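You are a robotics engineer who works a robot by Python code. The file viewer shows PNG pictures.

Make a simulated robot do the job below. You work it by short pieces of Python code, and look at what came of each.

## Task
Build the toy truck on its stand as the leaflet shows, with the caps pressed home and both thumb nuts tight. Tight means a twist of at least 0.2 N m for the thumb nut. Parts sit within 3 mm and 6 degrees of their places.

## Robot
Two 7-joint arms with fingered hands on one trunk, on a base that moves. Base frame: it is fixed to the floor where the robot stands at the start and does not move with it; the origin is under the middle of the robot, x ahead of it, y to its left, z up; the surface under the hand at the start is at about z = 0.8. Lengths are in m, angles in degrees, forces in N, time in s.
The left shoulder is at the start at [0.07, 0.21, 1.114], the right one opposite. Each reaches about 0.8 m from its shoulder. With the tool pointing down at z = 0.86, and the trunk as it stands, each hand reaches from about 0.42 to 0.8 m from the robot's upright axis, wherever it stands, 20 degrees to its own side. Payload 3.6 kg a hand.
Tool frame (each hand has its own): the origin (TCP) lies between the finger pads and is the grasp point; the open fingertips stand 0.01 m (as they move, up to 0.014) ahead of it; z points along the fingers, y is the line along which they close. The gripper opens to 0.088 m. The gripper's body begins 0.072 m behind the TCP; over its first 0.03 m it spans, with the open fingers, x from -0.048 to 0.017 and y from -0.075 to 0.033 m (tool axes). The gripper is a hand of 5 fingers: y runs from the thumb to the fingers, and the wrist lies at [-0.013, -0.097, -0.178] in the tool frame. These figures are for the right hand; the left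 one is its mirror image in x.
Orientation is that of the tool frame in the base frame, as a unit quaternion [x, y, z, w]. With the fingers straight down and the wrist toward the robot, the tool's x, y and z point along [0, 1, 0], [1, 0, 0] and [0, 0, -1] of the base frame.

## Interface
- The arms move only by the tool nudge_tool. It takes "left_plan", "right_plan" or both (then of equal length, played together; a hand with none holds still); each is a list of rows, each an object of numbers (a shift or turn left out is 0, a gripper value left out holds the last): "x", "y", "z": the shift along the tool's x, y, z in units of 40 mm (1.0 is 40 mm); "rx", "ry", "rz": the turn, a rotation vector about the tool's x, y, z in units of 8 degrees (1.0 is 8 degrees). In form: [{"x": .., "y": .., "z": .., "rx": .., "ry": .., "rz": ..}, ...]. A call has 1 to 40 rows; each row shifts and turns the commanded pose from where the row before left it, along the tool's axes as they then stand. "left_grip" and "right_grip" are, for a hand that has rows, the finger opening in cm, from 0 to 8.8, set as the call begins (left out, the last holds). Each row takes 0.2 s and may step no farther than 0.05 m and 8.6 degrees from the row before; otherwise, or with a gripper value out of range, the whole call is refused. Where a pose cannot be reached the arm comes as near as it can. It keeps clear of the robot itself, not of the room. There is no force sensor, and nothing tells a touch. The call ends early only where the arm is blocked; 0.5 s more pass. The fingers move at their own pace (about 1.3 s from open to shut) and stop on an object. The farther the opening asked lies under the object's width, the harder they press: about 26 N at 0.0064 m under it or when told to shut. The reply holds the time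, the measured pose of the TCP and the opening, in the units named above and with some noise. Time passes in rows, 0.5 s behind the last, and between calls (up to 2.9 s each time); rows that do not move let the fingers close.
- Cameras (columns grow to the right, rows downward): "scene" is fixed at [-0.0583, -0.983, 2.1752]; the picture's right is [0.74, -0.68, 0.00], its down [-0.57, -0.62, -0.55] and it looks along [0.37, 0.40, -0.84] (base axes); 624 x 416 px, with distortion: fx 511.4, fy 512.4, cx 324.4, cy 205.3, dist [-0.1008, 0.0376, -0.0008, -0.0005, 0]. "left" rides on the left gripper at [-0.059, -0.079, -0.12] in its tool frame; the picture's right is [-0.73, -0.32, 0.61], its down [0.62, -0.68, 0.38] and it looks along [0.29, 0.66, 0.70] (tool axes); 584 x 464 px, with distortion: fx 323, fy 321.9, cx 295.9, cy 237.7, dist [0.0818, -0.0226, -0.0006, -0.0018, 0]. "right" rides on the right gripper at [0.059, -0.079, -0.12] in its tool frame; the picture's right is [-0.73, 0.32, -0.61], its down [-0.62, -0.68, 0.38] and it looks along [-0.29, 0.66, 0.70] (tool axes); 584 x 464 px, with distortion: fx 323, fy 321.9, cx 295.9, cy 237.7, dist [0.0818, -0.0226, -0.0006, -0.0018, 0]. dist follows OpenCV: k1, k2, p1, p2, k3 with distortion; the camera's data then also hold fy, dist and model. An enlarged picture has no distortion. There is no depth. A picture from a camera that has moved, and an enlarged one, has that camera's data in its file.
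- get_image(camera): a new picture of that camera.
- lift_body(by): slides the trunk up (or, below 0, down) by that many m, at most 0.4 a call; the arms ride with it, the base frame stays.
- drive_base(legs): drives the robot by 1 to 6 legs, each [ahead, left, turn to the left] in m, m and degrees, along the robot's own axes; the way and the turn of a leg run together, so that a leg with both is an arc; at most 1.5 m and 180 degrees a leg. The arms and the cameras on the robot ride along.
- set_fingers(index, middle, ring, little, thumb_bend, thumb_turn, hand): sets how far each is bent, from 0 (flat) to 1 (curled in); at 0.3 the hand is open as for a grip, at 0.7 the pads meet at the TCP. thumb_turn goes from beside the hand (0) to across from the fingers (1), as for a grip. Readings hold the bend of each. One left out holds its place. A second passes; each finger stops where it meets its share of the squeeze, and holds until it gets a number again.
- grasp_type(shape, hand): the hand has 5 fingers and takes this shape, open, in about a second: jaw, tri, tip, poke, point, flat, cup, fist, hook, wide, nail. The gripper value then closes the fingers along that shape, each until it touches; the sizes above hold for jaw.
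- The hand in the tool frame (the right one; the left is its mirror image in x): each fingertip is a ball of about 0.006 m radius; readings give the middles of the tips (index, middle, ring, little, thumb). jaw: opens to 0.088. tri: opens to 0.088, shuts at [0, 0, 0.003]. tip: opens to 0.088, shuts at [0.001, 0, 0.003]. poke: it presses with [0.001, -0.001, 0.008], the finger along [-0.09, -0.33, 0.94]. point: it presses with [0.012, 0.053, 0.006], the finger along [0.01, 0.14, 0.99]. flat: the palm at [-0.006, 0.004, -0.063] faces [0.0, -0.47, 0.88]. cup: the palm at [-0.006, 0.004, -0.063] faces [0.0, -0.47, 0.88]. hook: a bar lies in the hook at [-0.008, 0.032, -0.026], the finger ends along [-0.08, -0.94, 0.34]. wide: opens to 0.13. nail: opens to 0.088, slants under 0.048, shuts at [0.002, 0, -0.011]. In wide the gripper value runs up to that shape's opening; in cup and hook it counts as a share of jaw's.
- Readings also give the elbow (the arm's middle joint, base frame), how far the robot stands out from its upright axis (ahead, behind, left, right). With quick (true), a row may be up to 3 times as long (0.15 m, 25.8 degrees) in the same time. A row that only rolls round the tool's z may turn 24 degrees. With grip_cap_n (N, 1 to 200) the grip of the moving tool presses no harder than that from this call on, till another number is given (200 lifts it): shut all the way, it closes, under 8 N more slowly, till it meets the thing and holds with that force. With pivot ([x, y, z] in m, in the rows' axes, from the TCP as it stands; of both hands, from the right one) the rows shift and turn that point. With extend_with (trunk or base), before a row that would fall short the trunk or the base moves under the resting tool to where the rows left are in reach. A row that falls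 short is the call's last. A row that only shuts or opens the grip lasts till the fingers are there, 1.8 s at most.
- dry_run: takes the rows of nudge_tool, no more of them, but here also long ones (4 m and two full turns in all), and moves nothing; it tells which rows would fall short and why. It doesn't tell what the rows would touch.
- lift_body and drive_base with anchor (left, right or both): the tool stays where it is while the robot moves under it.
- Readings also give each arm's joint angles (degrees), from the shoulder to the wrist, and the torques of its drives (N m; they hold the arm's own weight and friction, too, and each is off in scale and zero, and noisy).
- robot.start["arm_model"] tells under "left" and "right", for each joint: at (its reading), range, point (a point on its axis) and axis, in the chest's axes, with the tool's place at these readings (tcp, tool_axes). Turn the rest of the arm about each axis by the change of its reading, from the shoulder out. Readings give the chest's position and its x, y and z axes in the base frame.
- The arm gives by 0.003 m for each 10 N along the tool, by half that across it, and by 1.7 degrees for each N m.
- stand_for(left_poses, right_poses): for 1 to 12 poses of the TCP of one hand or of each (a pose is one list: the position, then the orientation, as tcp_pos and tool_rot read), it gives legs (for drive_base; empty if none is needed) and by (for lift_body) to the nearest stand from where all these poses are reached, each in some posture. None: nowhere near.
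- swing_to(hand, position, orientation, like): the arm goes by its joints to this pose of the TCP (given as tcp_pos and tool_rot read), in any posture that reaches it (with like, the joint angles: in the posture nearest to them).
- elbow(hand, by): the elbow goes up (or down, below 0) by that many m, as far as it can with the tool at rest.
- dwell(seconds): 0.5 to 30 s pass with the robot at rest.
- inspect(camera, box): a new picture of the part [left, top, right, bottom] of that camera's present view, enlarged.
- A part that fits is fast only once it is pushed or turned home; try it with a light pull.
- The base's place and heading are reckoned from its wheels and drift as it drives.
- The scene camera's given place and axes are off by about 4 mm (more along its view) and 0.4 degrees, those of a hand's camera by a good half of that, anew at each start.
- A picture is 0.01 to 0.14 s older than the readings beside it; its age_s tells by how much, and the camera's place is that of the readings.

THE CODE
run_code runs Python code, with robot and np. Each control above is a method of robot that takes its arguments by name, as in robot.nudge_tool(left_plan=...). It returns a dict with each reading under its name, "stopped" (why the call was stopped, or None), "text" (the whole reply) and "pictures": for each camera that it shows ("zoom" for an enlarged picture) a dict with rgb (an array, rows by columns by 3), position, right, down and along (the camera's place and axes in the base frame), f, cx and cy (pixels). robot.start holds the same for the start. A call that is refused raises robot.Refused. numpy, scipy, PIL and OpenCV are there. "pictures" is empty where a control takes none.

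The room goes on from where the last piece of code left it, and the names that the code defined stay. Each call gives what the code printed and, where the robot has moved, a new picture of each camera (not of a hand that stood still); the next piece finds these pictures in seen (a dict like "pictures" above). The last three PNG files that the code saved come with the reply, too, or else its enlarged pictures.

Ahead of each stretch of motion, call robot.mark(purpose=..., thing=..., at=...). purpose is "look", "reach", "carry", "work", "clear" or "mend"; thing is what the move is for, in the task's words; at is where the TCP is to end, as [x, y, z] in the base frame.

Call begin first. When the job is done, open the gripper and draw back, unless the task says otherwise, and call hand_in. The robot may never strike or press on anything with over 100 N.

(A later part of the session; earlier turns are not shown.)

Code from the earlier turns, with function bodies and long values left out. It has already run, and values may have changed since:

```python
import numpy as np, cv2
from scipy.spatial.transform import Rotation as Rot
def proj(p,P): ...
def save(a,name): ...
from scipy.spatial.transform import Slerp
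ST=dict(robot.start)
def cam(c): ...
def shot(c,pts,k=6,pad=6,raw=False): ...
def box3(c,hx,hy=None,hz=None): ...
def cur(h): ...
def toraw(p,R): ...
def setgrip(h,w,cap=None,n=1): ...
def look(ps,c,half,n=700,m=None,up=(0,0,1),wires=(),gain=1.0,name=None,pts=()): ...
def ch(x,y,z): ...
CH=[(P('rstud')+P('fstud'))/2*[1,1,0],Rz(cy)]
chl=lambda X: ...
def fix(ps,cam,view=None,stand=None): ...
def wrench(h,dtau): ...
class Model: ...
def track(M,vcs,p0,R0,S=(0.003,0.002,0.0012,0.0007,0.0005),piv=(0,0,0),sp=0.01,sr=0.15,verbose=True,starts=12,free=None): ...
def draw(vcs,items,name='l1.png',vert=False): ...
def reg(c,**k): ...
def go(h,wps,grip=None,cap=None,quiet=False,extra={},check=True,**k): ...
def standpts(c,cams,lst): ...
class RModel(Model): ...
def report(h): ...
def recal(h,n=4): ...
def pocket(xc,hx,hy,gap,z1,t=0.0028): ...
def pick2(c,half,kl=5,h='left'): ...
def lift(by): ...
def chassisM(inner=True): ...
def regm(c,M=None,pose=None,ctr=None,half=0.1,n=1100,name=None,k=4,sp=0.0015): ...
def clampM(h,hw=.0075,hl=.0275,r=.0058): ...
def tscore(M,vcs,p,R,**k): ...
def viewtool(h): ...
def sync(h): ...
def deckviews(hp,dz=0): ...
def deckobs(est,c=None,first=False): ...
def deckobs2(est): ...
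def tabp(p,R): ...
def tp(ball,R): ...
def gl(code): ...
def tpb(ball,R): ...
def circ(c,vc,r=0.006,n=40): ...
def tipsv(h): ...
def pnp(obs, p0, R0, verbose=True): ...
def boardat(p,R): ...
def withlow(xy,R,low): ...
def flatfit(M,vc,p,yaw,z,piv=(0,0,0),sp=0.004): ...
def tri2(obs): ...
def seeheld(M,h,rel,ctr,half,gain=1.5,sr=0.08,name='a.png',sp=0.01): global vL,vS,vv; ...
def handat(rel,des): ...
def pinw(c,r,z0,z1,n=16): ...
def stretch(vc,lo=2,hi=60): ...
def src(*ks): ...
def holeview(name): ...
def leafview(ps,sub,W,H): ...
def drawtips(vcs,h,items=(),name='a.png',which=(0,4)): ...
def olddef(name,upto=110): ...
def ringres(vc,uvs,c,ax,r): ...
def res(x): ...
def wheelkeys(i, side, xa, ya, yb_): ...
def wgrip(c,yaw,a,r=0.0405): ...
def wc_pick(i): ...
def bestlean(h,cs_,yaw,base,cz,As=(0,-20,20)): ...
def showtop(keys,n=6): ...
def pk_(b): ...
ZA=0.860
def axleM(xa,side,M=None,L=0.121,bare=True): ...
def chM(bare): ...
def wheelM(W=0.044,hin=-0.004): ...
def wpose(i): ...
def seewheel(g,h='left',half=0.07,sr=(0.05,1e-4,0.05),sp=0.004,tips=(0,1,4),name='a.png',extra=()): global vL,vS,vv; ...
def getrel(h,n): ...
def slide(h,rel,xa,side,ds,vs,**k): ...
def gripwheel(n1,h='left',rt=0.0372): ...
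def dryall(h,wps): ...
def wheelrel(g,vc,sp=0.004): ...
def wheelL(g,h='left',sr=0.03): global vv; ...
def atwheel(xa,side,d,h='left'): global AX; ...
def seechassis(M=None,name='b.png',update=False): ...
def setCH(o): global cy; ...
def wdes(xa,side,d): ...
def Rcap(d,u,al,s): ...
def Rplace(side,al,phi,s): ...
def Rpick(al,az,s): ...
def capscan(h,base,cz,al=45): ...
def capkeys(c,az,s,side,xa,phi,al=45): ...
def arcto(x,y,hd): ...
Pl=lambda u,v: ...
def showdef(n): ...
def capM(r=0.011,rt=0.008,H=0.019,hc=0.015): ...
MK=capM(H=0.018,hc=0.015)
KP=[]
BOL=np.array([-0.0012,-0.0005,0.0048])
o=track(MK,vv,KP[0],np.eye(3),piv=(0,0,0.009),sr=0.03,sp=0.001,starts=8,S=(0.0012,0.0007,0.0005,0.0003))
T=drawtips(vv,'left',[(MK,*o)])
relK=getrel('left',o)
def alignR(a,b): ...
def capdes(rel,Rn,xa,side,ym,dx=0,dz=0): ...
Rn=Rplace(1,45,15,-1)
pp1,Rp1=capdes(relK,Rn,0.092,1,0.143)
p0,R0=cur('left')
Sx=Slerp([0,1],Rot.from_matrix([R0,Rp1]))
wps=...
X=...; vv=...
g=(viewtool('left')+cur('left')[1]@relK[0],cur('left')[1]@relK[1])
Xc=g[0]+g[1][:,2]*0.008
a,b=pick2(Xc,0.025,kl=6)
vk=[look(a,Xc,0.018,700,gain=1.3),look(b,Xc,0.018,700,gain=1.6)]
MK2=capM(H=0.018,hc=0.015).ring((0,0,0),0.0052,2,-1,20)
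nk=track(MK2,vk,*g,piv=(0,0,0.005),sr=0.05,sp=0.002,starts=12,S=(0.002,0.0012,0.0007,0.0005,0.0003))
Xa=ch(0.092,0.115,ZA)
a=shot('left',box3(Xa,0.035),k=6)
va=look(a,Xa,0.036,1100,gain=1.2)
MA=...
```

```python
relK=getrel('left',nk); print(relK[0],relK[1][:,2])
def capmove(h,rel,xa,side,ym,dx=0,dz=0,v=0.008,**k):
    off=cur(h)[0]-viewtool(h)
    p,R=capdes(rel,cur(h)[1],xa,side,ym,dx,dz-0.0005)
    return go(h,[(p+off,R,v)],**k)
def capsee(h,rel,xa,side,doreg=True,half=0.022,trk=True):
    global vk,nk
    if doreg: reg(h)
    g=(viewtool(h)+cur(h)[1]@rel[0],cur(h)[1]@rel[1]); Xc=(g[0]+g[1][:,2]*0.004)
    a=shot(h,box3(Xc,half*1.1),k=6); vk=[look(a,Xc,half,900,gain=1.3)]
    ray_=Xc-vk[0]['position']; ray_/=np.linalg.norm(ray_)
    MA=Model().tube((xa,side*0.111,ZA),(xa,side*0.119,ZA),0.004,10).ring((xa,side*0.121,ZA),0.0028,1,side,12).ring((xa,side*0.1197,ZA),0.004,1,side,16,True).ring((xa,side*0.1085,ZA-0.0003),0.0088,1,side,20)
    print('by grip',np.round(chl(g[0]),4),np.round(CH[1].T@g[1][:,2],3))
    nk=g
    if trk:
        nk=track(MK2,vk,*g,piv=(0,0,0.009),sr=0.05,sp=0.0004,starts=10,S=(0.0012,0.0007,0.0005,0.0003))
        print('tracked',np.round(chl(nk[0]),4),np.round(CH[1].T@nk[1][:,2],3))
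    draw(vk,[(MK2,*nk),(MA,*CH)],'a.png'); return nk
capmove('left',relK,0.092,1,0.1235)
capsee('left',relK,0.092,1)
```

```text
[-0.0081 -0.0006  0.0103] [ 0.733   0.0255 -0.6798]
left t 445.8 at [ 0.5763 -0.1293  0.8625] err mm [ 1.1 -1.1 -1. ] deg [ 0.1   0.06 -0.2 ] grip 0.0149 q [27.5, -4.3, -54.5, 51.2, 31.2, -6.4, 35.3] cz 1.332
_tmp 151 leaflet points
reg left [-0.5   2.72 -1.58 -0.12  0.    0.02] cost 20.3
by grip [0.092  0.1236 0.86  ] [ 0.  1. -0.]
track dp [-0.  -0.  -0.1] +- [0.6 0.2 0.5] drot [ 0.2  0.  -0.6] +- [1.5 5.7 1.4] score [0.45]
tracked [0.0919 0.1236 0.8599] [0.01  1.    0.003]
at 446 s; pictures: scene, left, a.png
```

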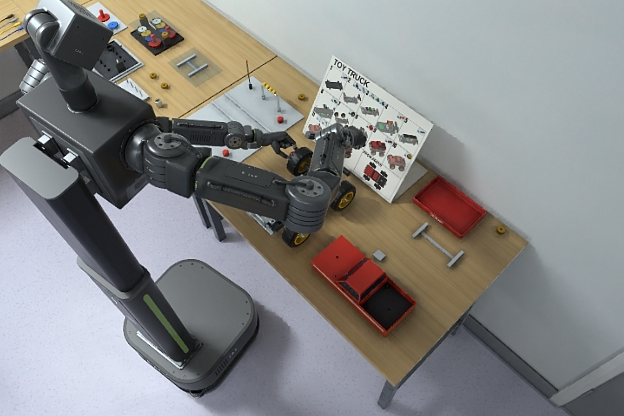

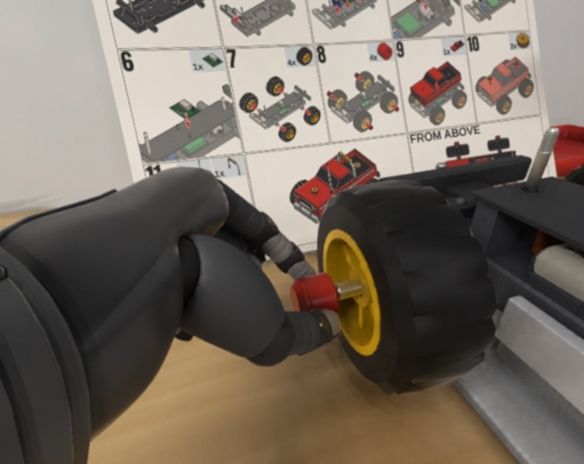

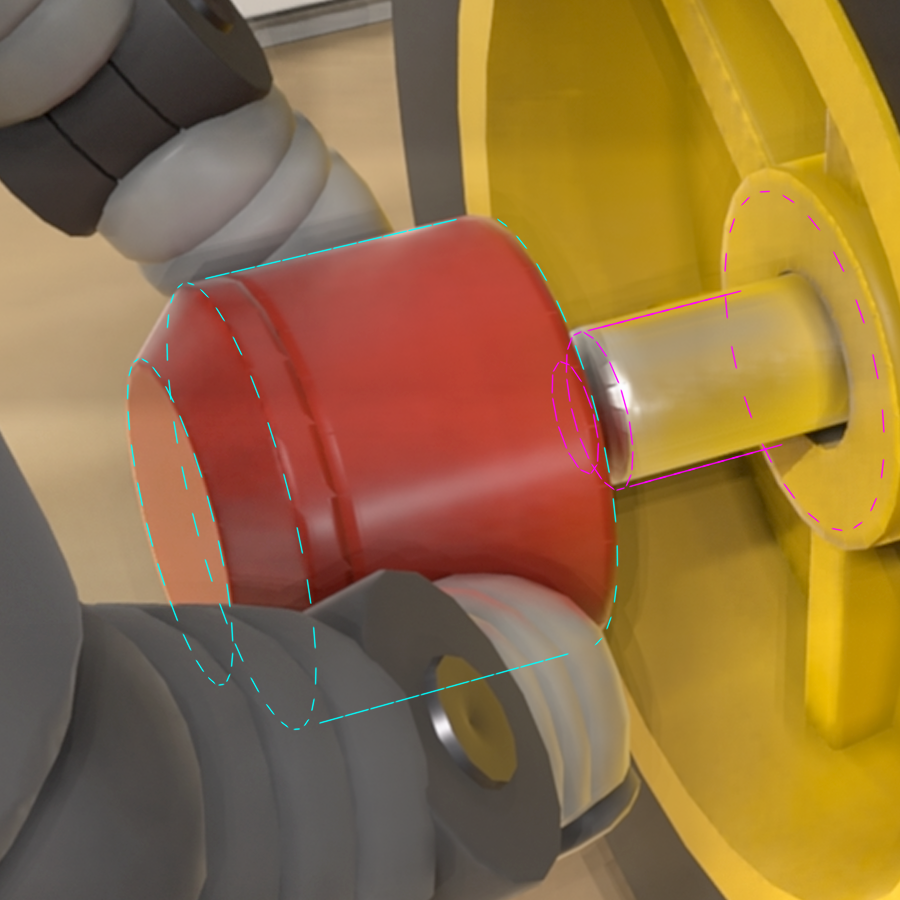

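```python
print([k for k in ST if 'torq' in k])
tq=lambda h: np.array(ST[h+'_torques']) if h+'_torques' in ST else np.array(ST[[k for k in ST if 'torq' in k and h in k][0]])
t0=tq('left')
robot.mark(purpose='work',thing='first red cap onto the rear axle',at=[float(v) for v in toraw(*capdes(relK,Rn,0.092,1,0.109))[0]])
capmove('left',relK,0.092,1,0.1135,dz=0.0002,v=0.003)
print('force',wrench('left',tq('left')-t0),np.round(tq('left')-t0,2))
capsee('left',relK,0.092,1)
```

```text
['left_joint torques', 'right_joint torques']
left t 447.2 at [ 0.5745 -0.1376  0.8622] err mm [-0.8  0.8 -1.5] deg [0.24 0.15 0.05] grip 0.0149 q [28.3, -5.5, -56.1, 49.6, 21.5, -5.7, 46.1] cz 1.3321
force [-0.2 -0.4  0.4] [ 0.15 -0.33 -0.4   0.18  0.    0.09  0.05]
_tmp 149 leaflet points
reg left [ 0.31  1.97 -1.22 -0.11  0.03  0.06] cost 13.4
by grip [0.0918 0.1135 0.8597] [ 0.  1. -0.]
track dp [0.1 0.  0.1] +- [0.6 0.2 0.5] drot [ 0.1  0.  -0.3] +- [1.6 5.7 1.4] score [0.47]
tracked [0.0919 0.1135 0.8598] [0.005 1.    0.001]
at 447 s; pictures: scene, left, a.png
```

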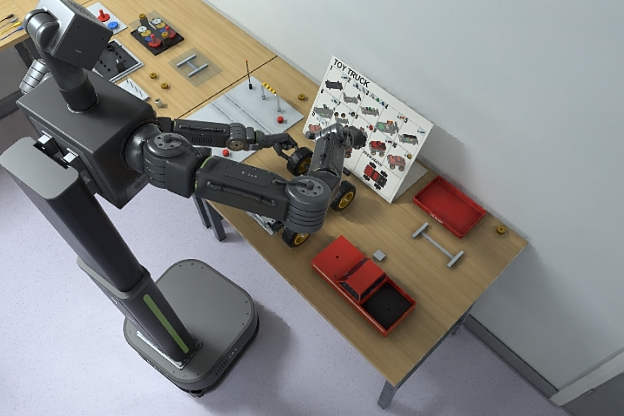

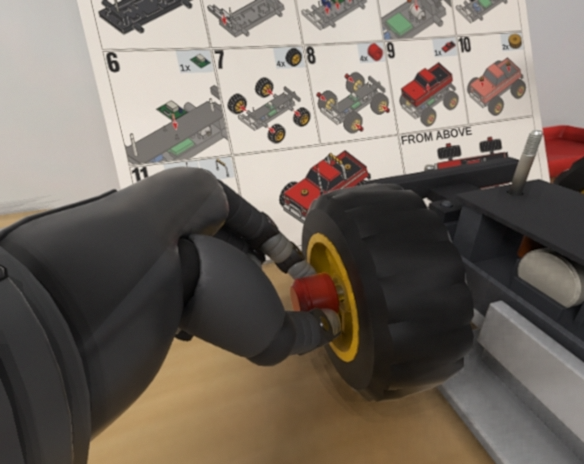

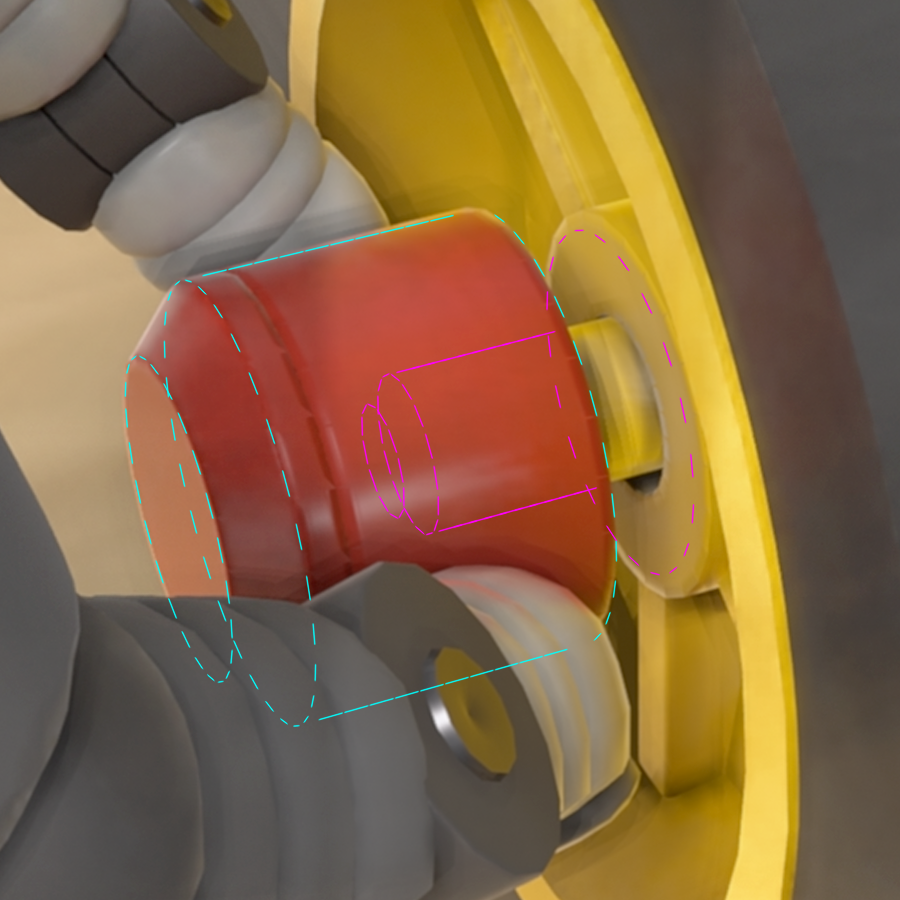

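```python
def push(h,d,v=0.002,**k):
    p,R=cur(h); return go(h,[(p+CH[1]@np.array(d,float),R,v)],check=False,**k)
t0=tq('left')
push('left',[0,-0.0065,0],cap=20)
print('force',wrench('left',tq('left')-t0),np.round(tq('left')-t0,2),ST['left_fingertips'])
capsee('left',relK,0.092,1)
```

```text
left t 448.6 at [ 0.5762 -0.1435  0.8634] err mm [ 0.8  1.4 -0.3] deg [ 0.02 -0.01 -0.18] grip 0.0133 q [29.4, -6.0, -58.2, 48.5, 11.4, -5.2, 58.1] cz 1.3304
force [ 7.7 -3.1 -1.9] [ 2.7  -0.74  0.45  0.02  0.05  0.31  0.06] [[-0.0014, 0.0122, 0.0032], [0.0068, -0.0023, -0.0479], [0.0207, -0.0039, -0.0542], [0.0301, -0.005, -0.0587], [-0.002, -0.016, 0.0017]]
_tmp 147 leaflet points
reg left [-0.07  1.02 -1.99 -0.04  0.03  0.04] cost 10.7
by grip [0.0919 0.1078 0.8597] [ 0.  1. -0.]
track dp [0.2 0.5 0. ] +- [0.6 0.3 0.5] drot [-2.  -0.   1.2] +- [1.6 5.7 1.7] score [0.41]
tracked [0.0923 0.1083 0.8601] [-0.021  0.999 -0.034]
at 449 s; pictures: scene, left, a.png
```

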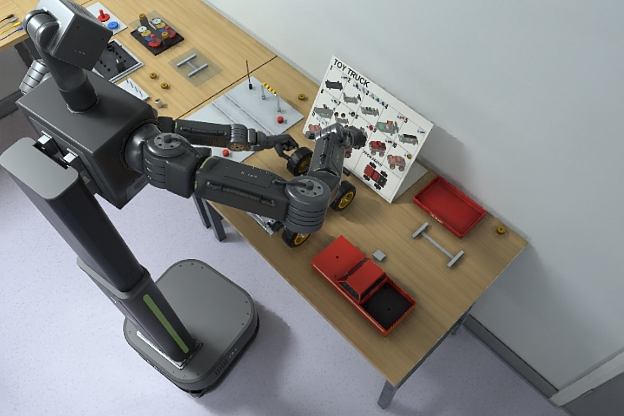

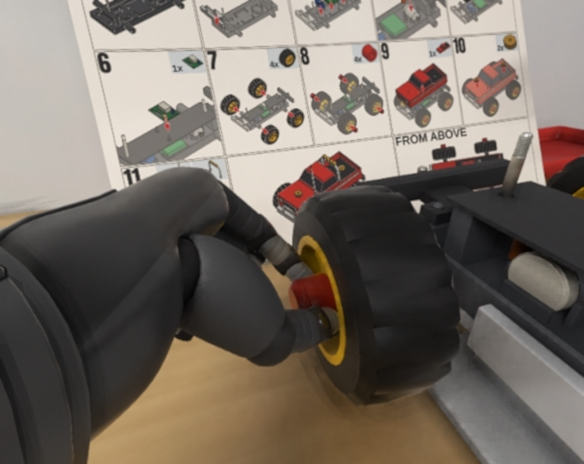

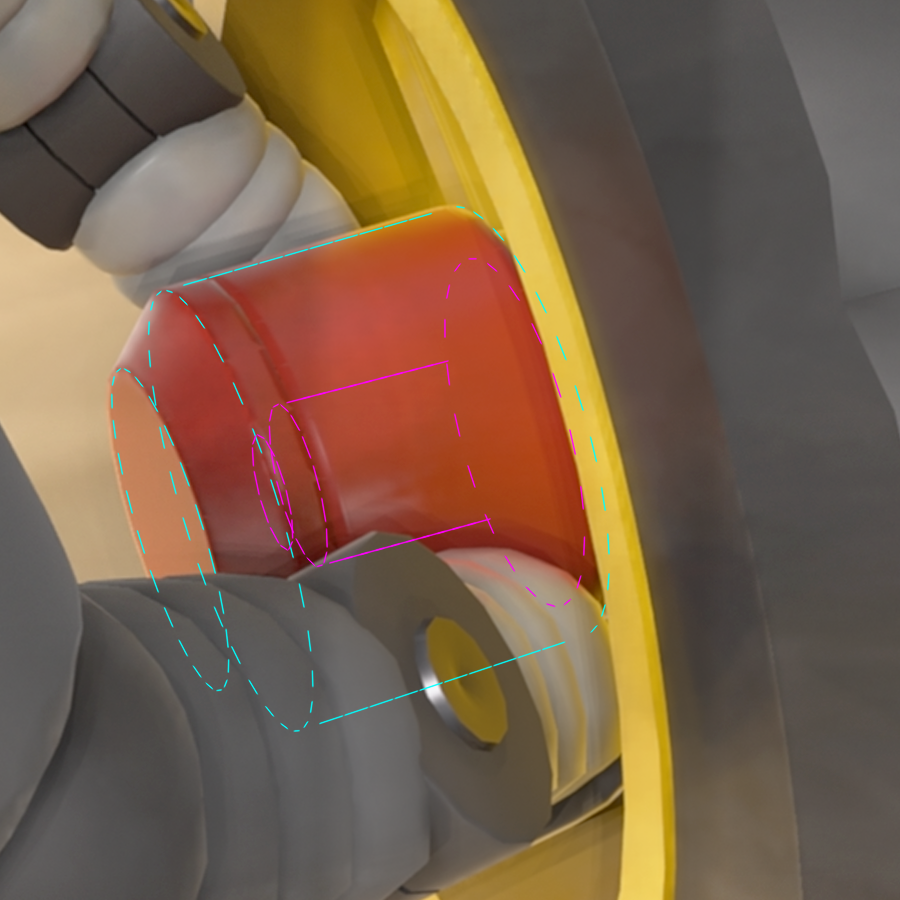

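```python
push('left',[0,-0.0045,0],v=0.0015)
print('force',wrench('left',tq('left')-t0),np.round(tq('left')-t0,2),ST['left_fingertips'])
def capsee2(h,pose,xa,side,half=0.022,doreg=True,name='a.png'):
    global vk
    if doreg: reg(h)
    Xc=pose[0]+pose[1][:,2]*0.008
    a=shot(h,box3(Xc,half*1.1),k=6); vk=[look(a,Xc,half,900,gain=1.3)]
    Mt=Model().ring((0,0,0.018),0.008,2,1,28).ring((0,0,0.015),0.011,2,1,28).tube((0,0,0.004),(0,0,0.014),0.011,10)
    n=track(Mt,vk,*pose,piv=(0,0,0.009),sr=0.02,sp=[0.0003,0.003,0.0003],starts=10,S=(0.002,0.0012,0.0007,0.0005,0.0003))
    print('cap closed end',np.round(chl(n[0]+n[1][:,2]*0.018),4),np.round(CH[1].T@n[1][:,2],3))
    MR=Model().ring((xa,side*0.1155,ZA-0.0003),0.031,1,side,40).ring((xa,side*0.1155,ZA-0.0003),0.0266,1,side,40)
    draw(vk,[(MK,*n),(MR,*CH)],name); return n
nk=capsee2('left',nk,0.092,1)
```

```text
left t 449.9 at [ 0.5766 -0.1465  0.8632] err mm [ 1.1  2.9 -0.5] deg [ 0.07  0.12 -0.05] grip 0.0131 q [29.4, -6.6, -57.9, 48.1, 11.0, -5.3, 58.0] cz 1.3324
force [ 5.  -5.9 -1.6] [ 1.18 -2.86 -0.66  0.47  0.23  0.51  0.1 ] [[-0.0014, 0.0122, 0.0032], [0.0068, -0.0023, -0.0479], [0.0207, -0.0039, -0.0542], [0.0301, -0.005, -0.0587], [-0.0011, -0.0157, 0.0021]]
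_tmp 147 leaflet points
reg left [ 0.53  2.47 -1.21 -0.12  0.05  0.05] cost 17.1
track dp [ 0.2 -0.2  0.2] +- [0.5 0.2 0.4] drot [ 0.2 -0.  -0.6] +- [1.3 2.3 1.4] score [0.45]
cap closed end [0.0922 0.1261 0.8597] [-0.011  0.999 -0.03 ]
at 450 s; pictures: scene, a.png
```

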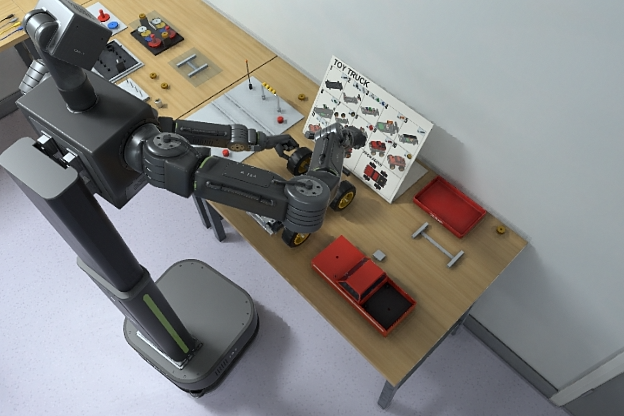

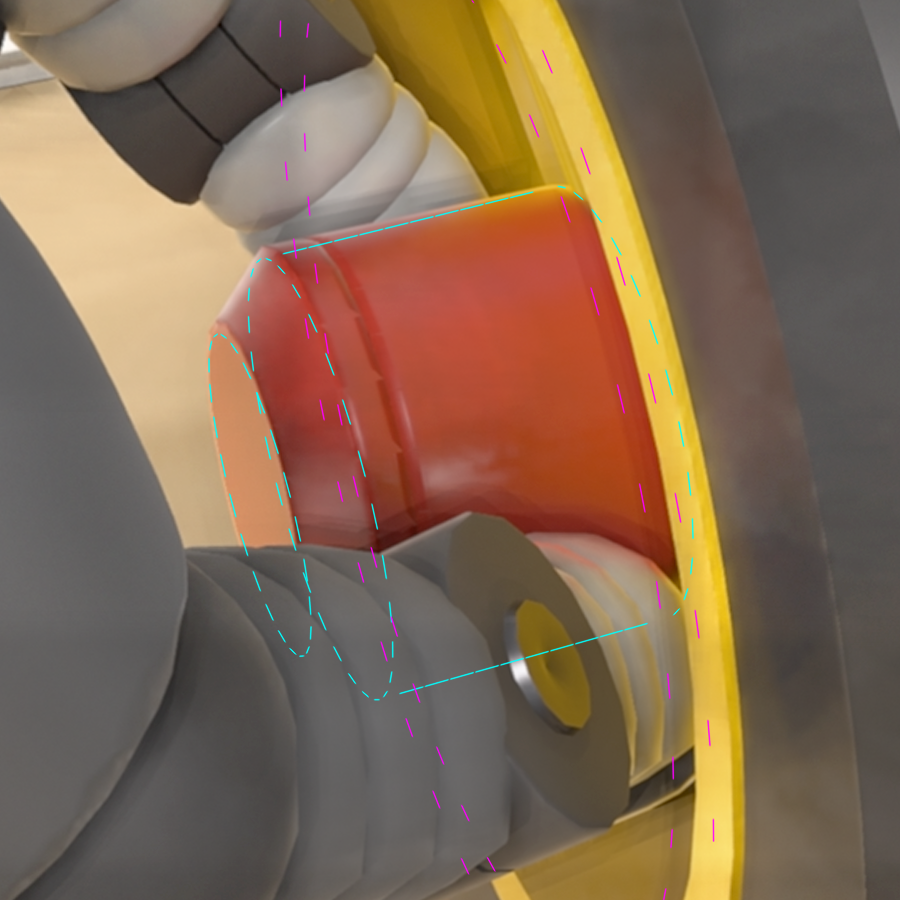

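```python
push('left',[0,-0.004,0],v=0.0015)
print('force',wrench('left',tq('left')-t0),np.round(tq('left')-t0,2),ST['left_fingertips'])
nk=capsee2('left',nk,0.092,1); print(chl(viewtool('left')),chl(cur('left')[0]))
```

```text
left t 451.0 at [ 0.5761 -0.1467  0.8637] err mm [ 0.6  6.7 -0. ] deg [ 0.39 -0.    0.13] grip 0.0132 q [29.2, -7.2, -57.3, 47.7, 10.6, -5.5, 57.6] cz 1.3307
force [  2.9 -11.5  -2.6] [-1.37 -6.58 -1.74  1.45  0.29  0.75  0.11] [[-0.0002, 0.0121, 0.0024], [0.0068, -0.0023, -0.0479], [0.0207, -0.0039, -0.0542], [0.0301, -0.005, -0.0587], [-0.0005, -0.0149, 0.0015]]
_tmp 147 leaflet points
reg left [ 0.09  2.91 -1.08 -0.13  0.03  0.07] cost 20.4
track dp [ 0.2 -0.3  0.3] +- [0.5 0.2 0.4] drot [ 0.4 -0.  -0.4] +- [1.2 2.3 1.4] score [0.45]
cap closed end [0.0924 0.1258 0.8601] [-0.004  1.    -0.023]
[0.092  0.1169 0.8635] [0.0937 0.1118 0.8637]
at 451 s; pictures: scene, a.png
```

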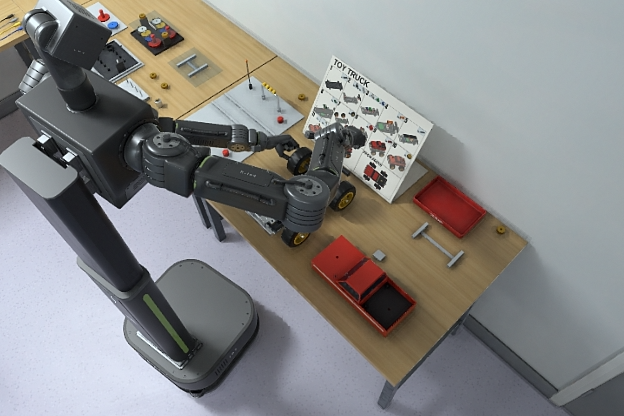

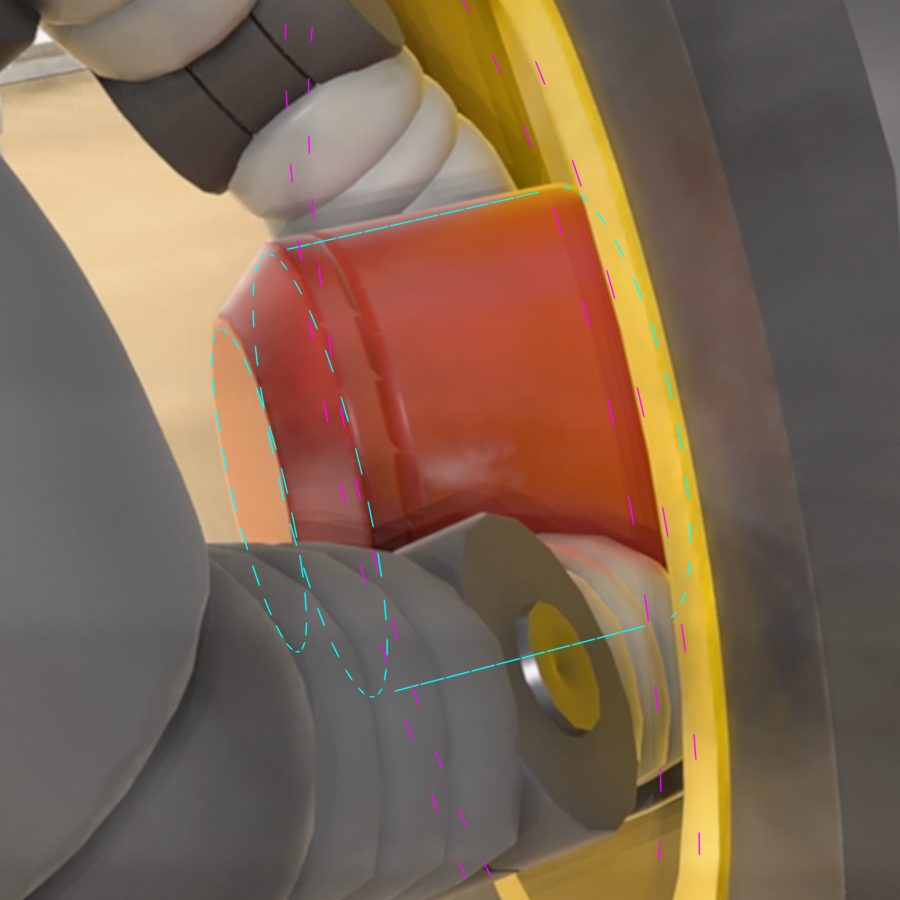

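```python
push('left',[0,0.0125,0],v=0.003)
print('force',wrench('left',tq('left')-t0),np.round(tq('left')-t0,2),ST['left_fingertips'])
nk=capsee2('left',nk,0.092,1); print(chl(viewtool('left')),chl(cur('left')[0]))
```

```text
left t 452.7 at [ 0.5757 -0.1431  0.8637] err mm [ 0.3 -2.2 -0. ] deg [ 0.16 -0.17 -0.1 ] grip 0.0131 q [29.3, -5.4, -58.4, 49.3, 11.8, -5.4, 58.0] cz 1.3311
force [4.1 3.2 0.3] [ 2.75  2.41  1.03 -1.01  0.04  0.05 -0.04] [[-0.0005, 0.0124, 0.0034], [0.0068, -0.0023, -0.0479], [0.0207, -0.0039, -0.0542], [0.0301, -0.005, -0.0587], [-0.0014, -0.0163, 0.0025]]
_tmp 148 leaflet points
reg left [ 0.71  2.2  -1.4  -0.1   0.07  0.04] cost 15.6
track dp [-0.   1.3 -0.1] +- [0.5 0.3 0.4] drot [-0.2 -0.  -0.4] +- [1.4 2.3 1.5] score [0.38]
cap closed end [0.0925 0.1271 0.86  ] [ 0.003  1.    -0.027]
[0.0918 0.1219 0.8628] [0.0937 0.1243 0.8637]
at 453 s; pictures: scene, left, a.png
```

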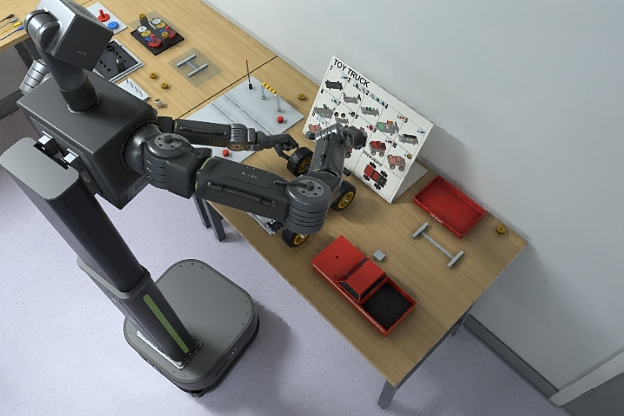

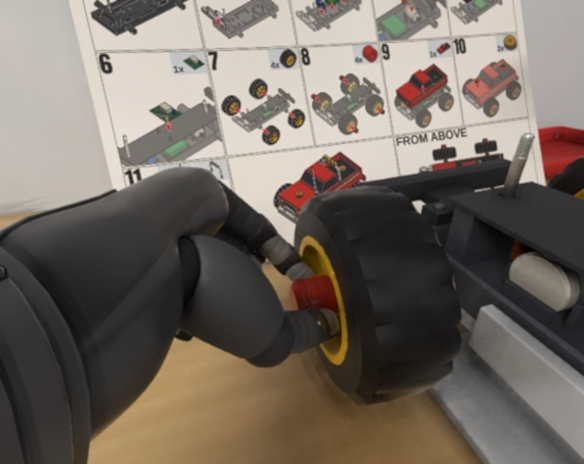

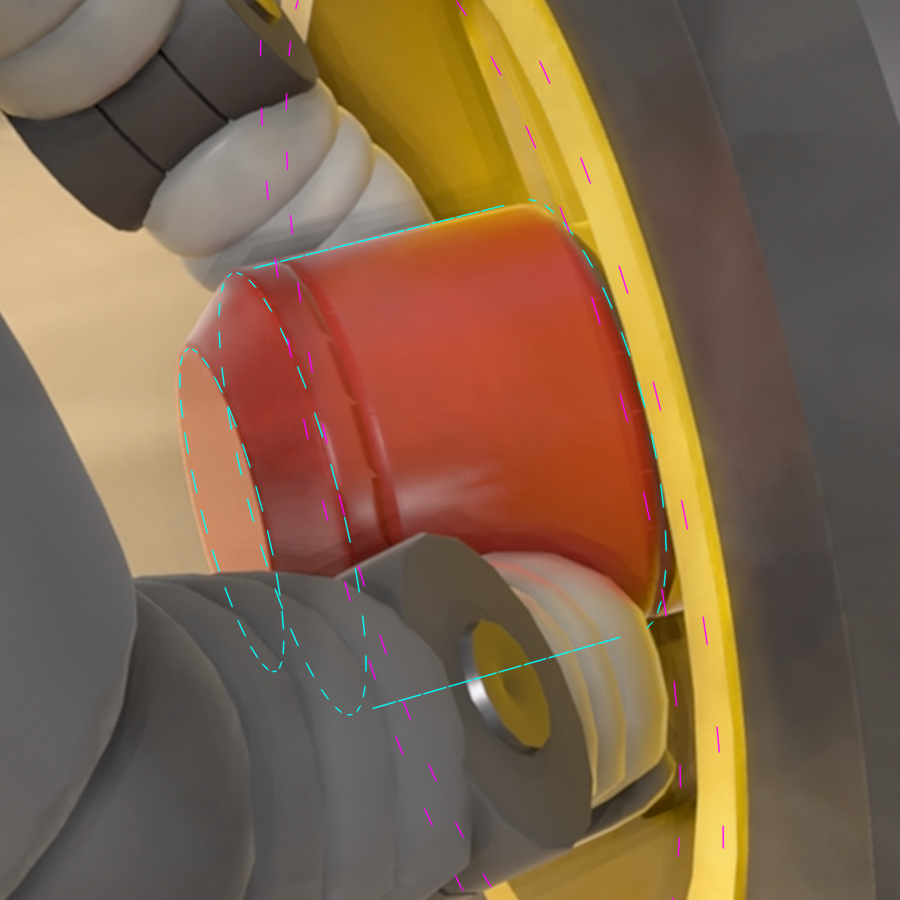

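```python
push('left',[0,0.003,0],v=0.003)
print('force',wrench('left',tq('left')-t0),np.round(tq('left')-t0,2),ST['left_fingertips'])
nk=capsee2('left',nk,0.092,1); print(chl(viewtool('left')),chl(cur('left')[0]))
```

```text
left t 453.4 at [ 0.5748 -0.1415  0.8636] err mm [-0.6 -3.6 -0.1] deg [ 0.17 -0.02 -0.16] grip 0.0132 q [29.4, -5.1, -58.7, 49.5, 12.1, -5.2, 58.2] cz 1.3311
force [2.9 6.9 1.3] [ 3.15  4.43  1.67 -1.42 -0.04 -0.22  0.02] [[-0.0005, 0.0124, 0.0034], [0.0068, -0.0023, -0.0479], [0.0207, -0.0039, -0.0542], [0.0301, -0.005, -0.0587], [-0.0015, -0.0165, 0.002]]
_tmp 148 leaflet points
reg left [ 0.09  2.38 -1.28 -0.13  0.    0.08] cost 16.9
track dp [-0.1  0.9 -0.1] +- [0.5 0.2 0.4] drot [-0.2 -0.  -0.3] +- [1.4 2.3 1.3] score [0.41]
cap closed end [0.0924 0.128  0.8598] [ 0.008  1.    -0.029]
[0.0915 0.1238 0.8624] [0.0937 0.1273 0.8637]
at 453 s; pictures: scene, a.png
```

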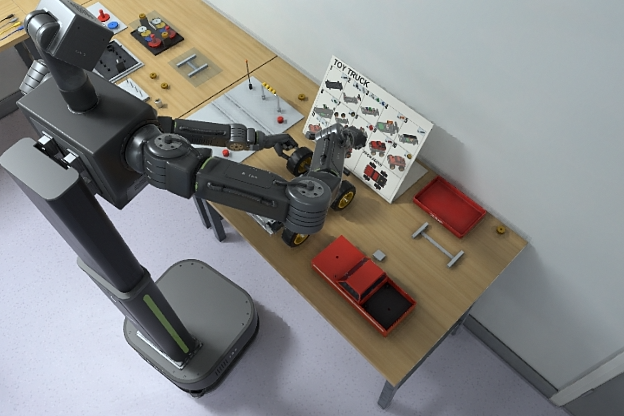

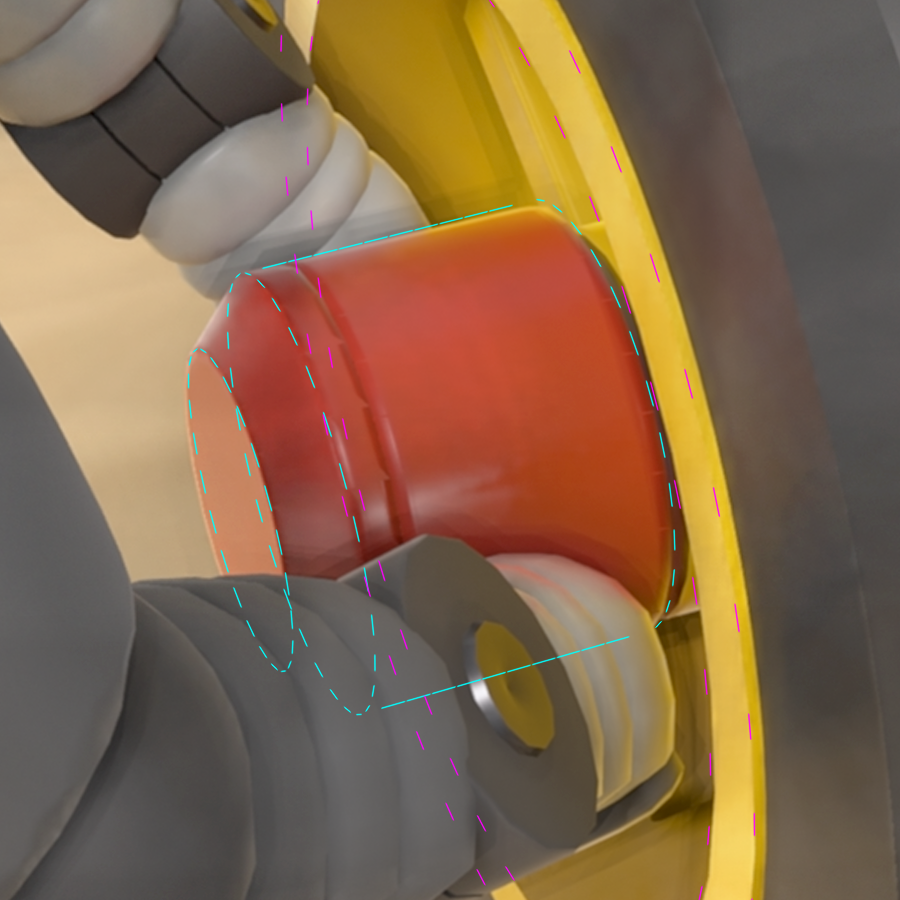

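```python
push('left',[0,-0.0095,0],v=0.004)
nk=capsee2('left',nk,0.092,1,name='b.png')
robot.mark(purpose='clear',thing='first red cap',at=[float(v) for v in toraw(cur('left')[0]+[0,0.04,0.01],cur('left')[1])[0]])
push('left',[0,0.003,0],v=0.003,grip=0.031)
print(ST['left_fingertips'])
nk=capsee2('left',nk,0.092,1)
```

```text
left t 454.6 at [ 0.5749 -0.1442  0.8645] err mm [-0.6  3.2  0.8] deg [ 0.29 -0.12  0.07] grip 0.0132 q [29.2, -6.3, -57.9, 48.5, 11.4, -5.4, 57.6] cz 1.3308
_tmp 148 leaflet points
reg left [ 0.37  2.23 -1.61 -0.07  0.05 -0.02] cost 15.3
track dp [ 0.  -0.8  0.1] +- [0.5 0.2 0.4] drot [ 0.2  0.  -0. ] +- [1.3 2.3 1.4] score [0.42]
cap closed end [0.0925 0.1273 0.8599] [ 0.008  1.    -0.026]
left t 456.4 at [ 0.5747 -0.1442  0.8645] err mm [-0.7  0.2  0.8] deg [ 0.22 -0.04  0.03] grip 0.0312 q [29.1, -6.0, -57.8, 49.0, 11.5, -5.5, 57.6] cz 1.3322
[[0.0001, 0.0218, 0.0036], [0.0072, -0.005, -0.0398], [0.0208, -0.0061, -0.0467], [0.0307, -0.0069, -0.0533], [-0.0004, -0.0211, 0.0016]]
_tmp 147 leaflet points
reg left [ 0.44  2.16 -1.58 -0.07  0.04 -0.01] cost 14.7
track dp [0.2 0.1 0.2] +- [0.4 0.2 0.4] drot [ 0.3 -0.  -0.4] +- [1.1 2.3 1. ] score [0.67]
cap closed end [0.0927 0.1274 0.8602] [ 0.015  1.    -0.02 ]
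at 456 s; pictures: scene, left, b.png, a.png
```

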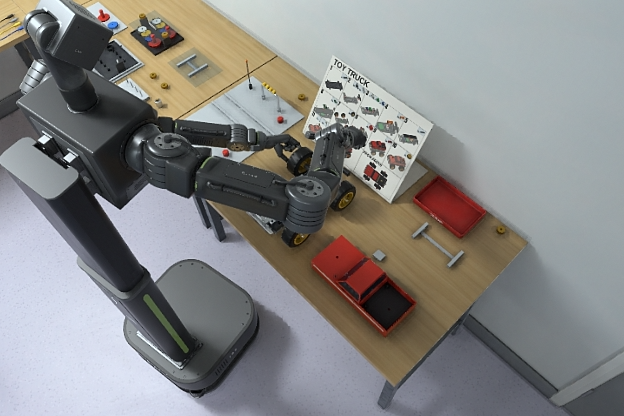

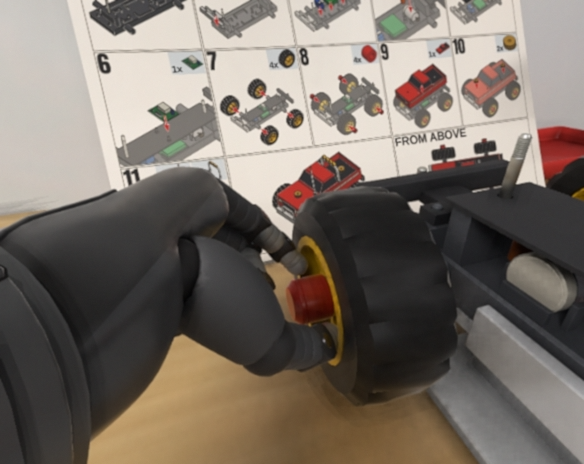

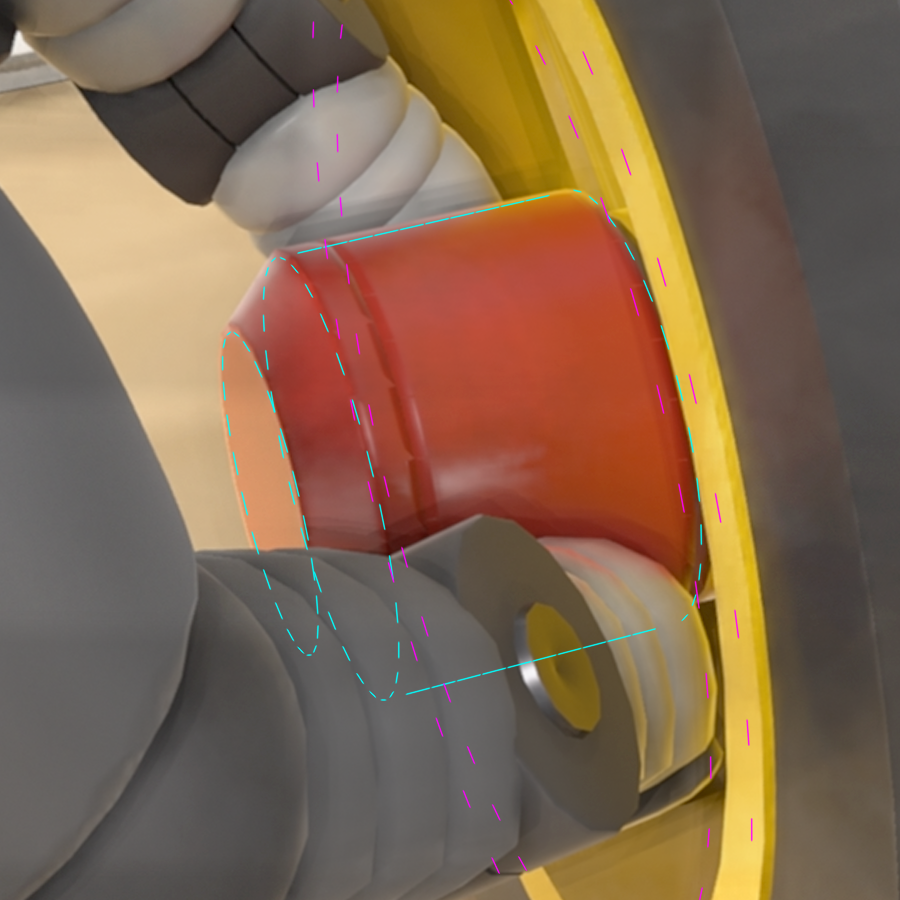

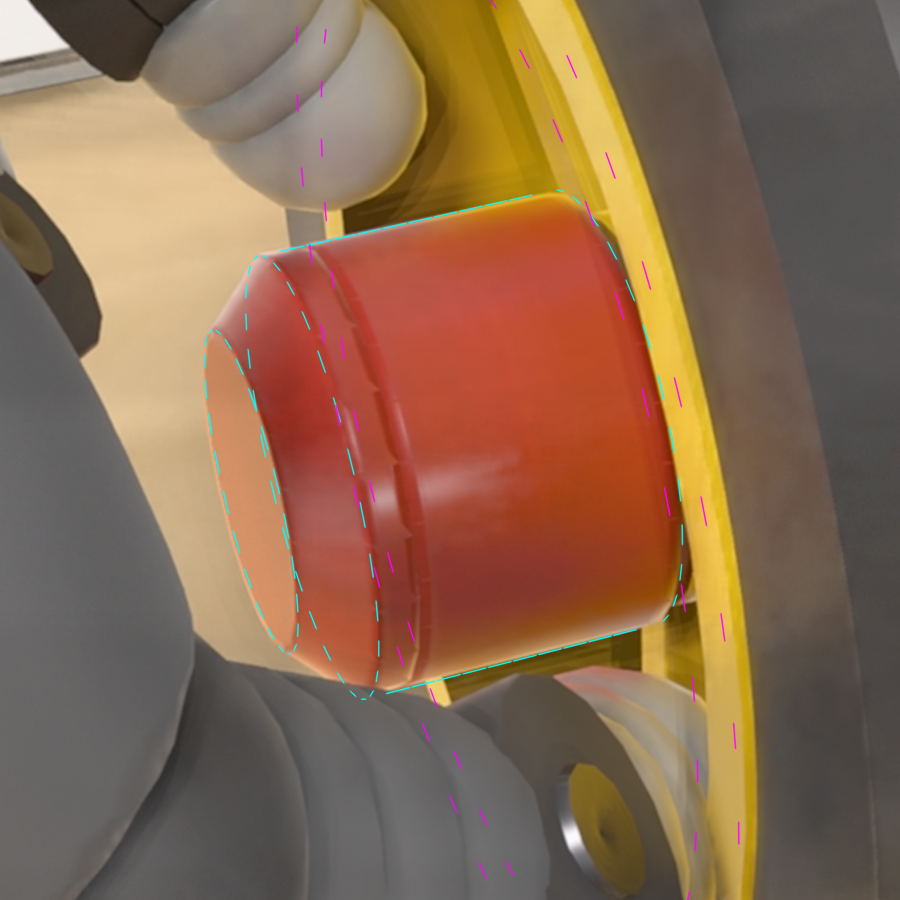

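```python
Rk=Rpick(45,-150,-1)
off=np.array([0.0018,0.0005,-0.001])
pk=np.r_[KP[1][:2],0.8128]-Rk@BOL+off
p0,R0=cur('left'); Sx=Slerp([0,1],Rot.from_matrix([R0,Rk]))
wps=[(p0+[0,0.022,0.003],R0,0.012),(p0+[-0.01,0.06,0.02],Sx(0.1).as_matrix(),0.03),(np.array([0.50,0.06,0.885]),Sx(0.75).as_matrix(),0.035),(pk-Rk[:,2]*0.008+[0,0,0.028],Rk,0.03),(pk,Rk,0.008)]
sc=fix(cam('scene'),'scene'); im=sc['rgb'].copy(); im=cv2.resize(im,None,fx=3,fy=3)
for P in [(0.45,0.04,0.88),(0.43,0.0,0.88),(0.41,-0.04,0.875),(0.39,-0.125,0.86),(0.46,-0.02,0.89),(0.44,-0.04,0.9)]:
    u,v=proj(sc,np.array(P))*3+1; cv2.drawMarker(im,(int(u),int(v)),(255,0,255),cv2.MARKER_CROSS,12,1)
save(im[250:800,450:1150],'c.png')
if dryall('left',wps):
    robot.mark(purpose='reach',thing='second red cap',at=[float(v) for v in toraw(pk,Rk)[0]])
    go('left',wps[:1],quiet=True) if False else None
    go('left',wps,grip=0.034)
    reg('left'); print('viewtool',viewtool('left'),cur('left')[0])
    X=KP[1]+[0,0,0.009]
    vv=[look(shot('left',box3(X,0.035),k=4),X,0.04,900,gain=1.4)]
    T=drawtips(vv,'left',[(MK,KP[1],np.eye(3))]); print(T[[0,4]],T[[0,4]].mean(0)-KP[1],ST['left_fingertips'])
```

```text
21 rows: every row is in reach | left fingertips at the last pose, as now bent (base frame): [[0.5, 0.09, 0.813], [0.465, 0.099, 0.849], [0.468, 0.104, 0.864], [0.47, 0.106, 0.875], [0.477, 0.127, 0.815]]
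left t 461.1 at [0.4865 0.1087 0.8168] err mm [ 1.4 -0.5  0.8] deg [ 0.2  -0.07  0.19] grip 0.0341 q [37.5, 32.9, -92.2, 86.7, -28.6, -33.0, 33.2] cz 1.33
_tmp 177 leaflet points
reg left [-0.51  0.43 -1.2   0.06 -0.08 -0.02] cost 7.4
viewtool [0.4844 0.108  0.8159] [0.4851 0.1091 0.816 ]
[[0.4988 0.0893 0.8128]
 [0.4743 0.1283 0.8145]] [ 0.0012 -0.0016  0.0094] [[0.0, 0.0234, 0.0043], [0.0072, -0.005, -0.0398], [0.0208, -0.0061, -0.0467], [0.0287, -0.0068, -0.0524], [0.0, -0.0226, 0.0019]]
at 461 s; pictures: scene, left, c.png, a.png
```

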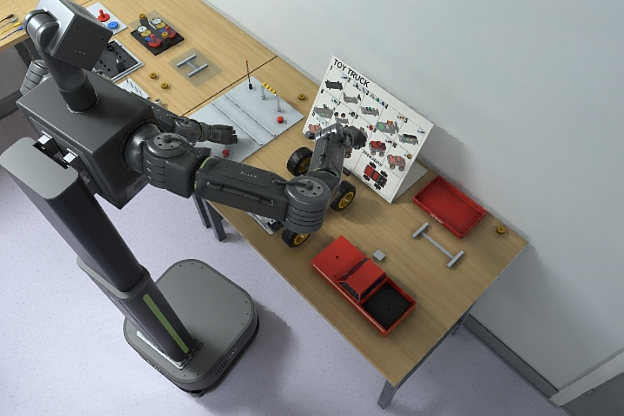

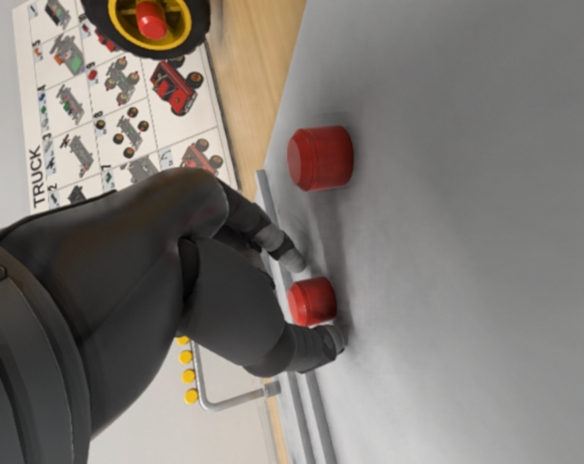

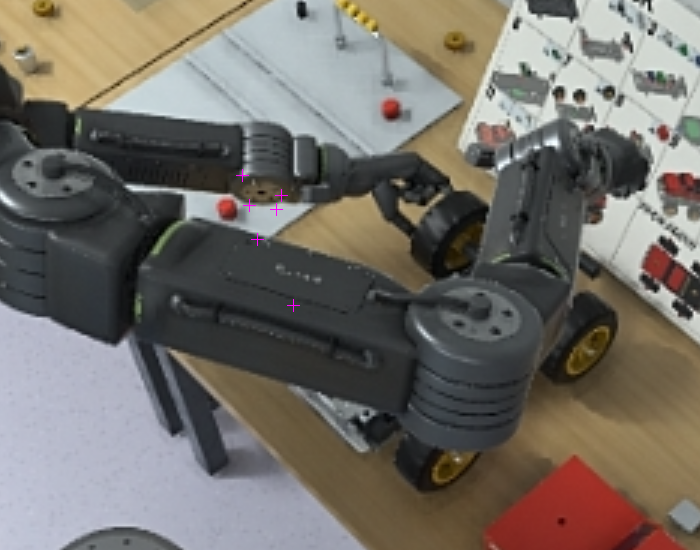

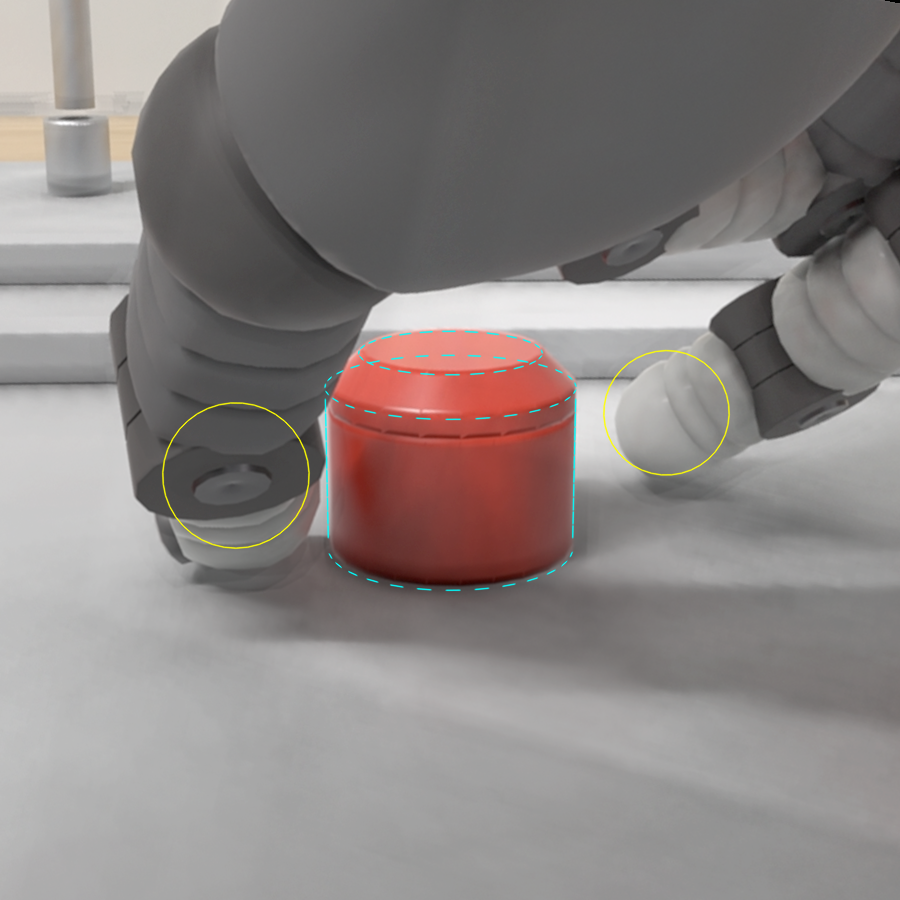

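```python
p0,R0=cur('left')
go('left',[(p0+[0,0,0.001]-R0[:,1]*0.001,R0,0.002)],grip=0.0,cap=14,check=False,win=0.1)
setgrip('left',0.0,cap=14)
reg('left')
vv=[look(shot('left',box3(X,0.028),k=5),X,0.03,900,gain=1.4)]
o=track(MK,vv,KP[1],np.eye(3),piv=(0,0,0.009),sr=0.03,sp=0.001,starts=8,S=(0.0012,0.0007,0.0005,0.0003))
T=drawtips(vv,'left',[(MK,*o)],'b.png'); relK=getrel('left',o); print(relK[0],relK[1][:,2])
```

```text
left t 461.9 at [0.4859 0.1098 0.8177] err mm [ 1.3 -0.2  0.7] deg [ 0.1  -0.1   0.14] grip 0.0181 q [37.6, 33.1, -92.2, 87.1, -28.4, -33.1, 33.1] cz 1.33
left t 462.8 at [0.4858 0.11   0.8175] err mm [ 1.2 -0.   0.5] deg [ 0.1  -0.1   0.14] grip 0.0177 q [37.5, 33.2, -92.2, 87.0, -28.5, -33.0, 33.1] cz 1.33
  tips [[-0.0005, 0.0117, 0.0021], [0.0074, -0.003, -0.0449], [0.0218, -0.0066, -0.0516], [0.0297, -0.0073, -0.0558], [0.0003, -0.0172, 0.0021]] bend [0.64, 0.98, 0.99, 1.0, 0.6, 1.0]
_tmp 177 leaflet points
reg left [ 0.65  0.03 -1.73  0.11 -0.07  0.05] cost 12.0
track dp [ 0.5 -0.7  1.2] +- [1.4 0.3 0.4] drot [0.9 0.9 0. ] +- [1.5 1.2 3.4] score [0.47]
[-0.0073 -0.      0.0097] [ 0.7111  0.0209 -0.7027]
at 463 s; pictures: scene, left, b.png
```

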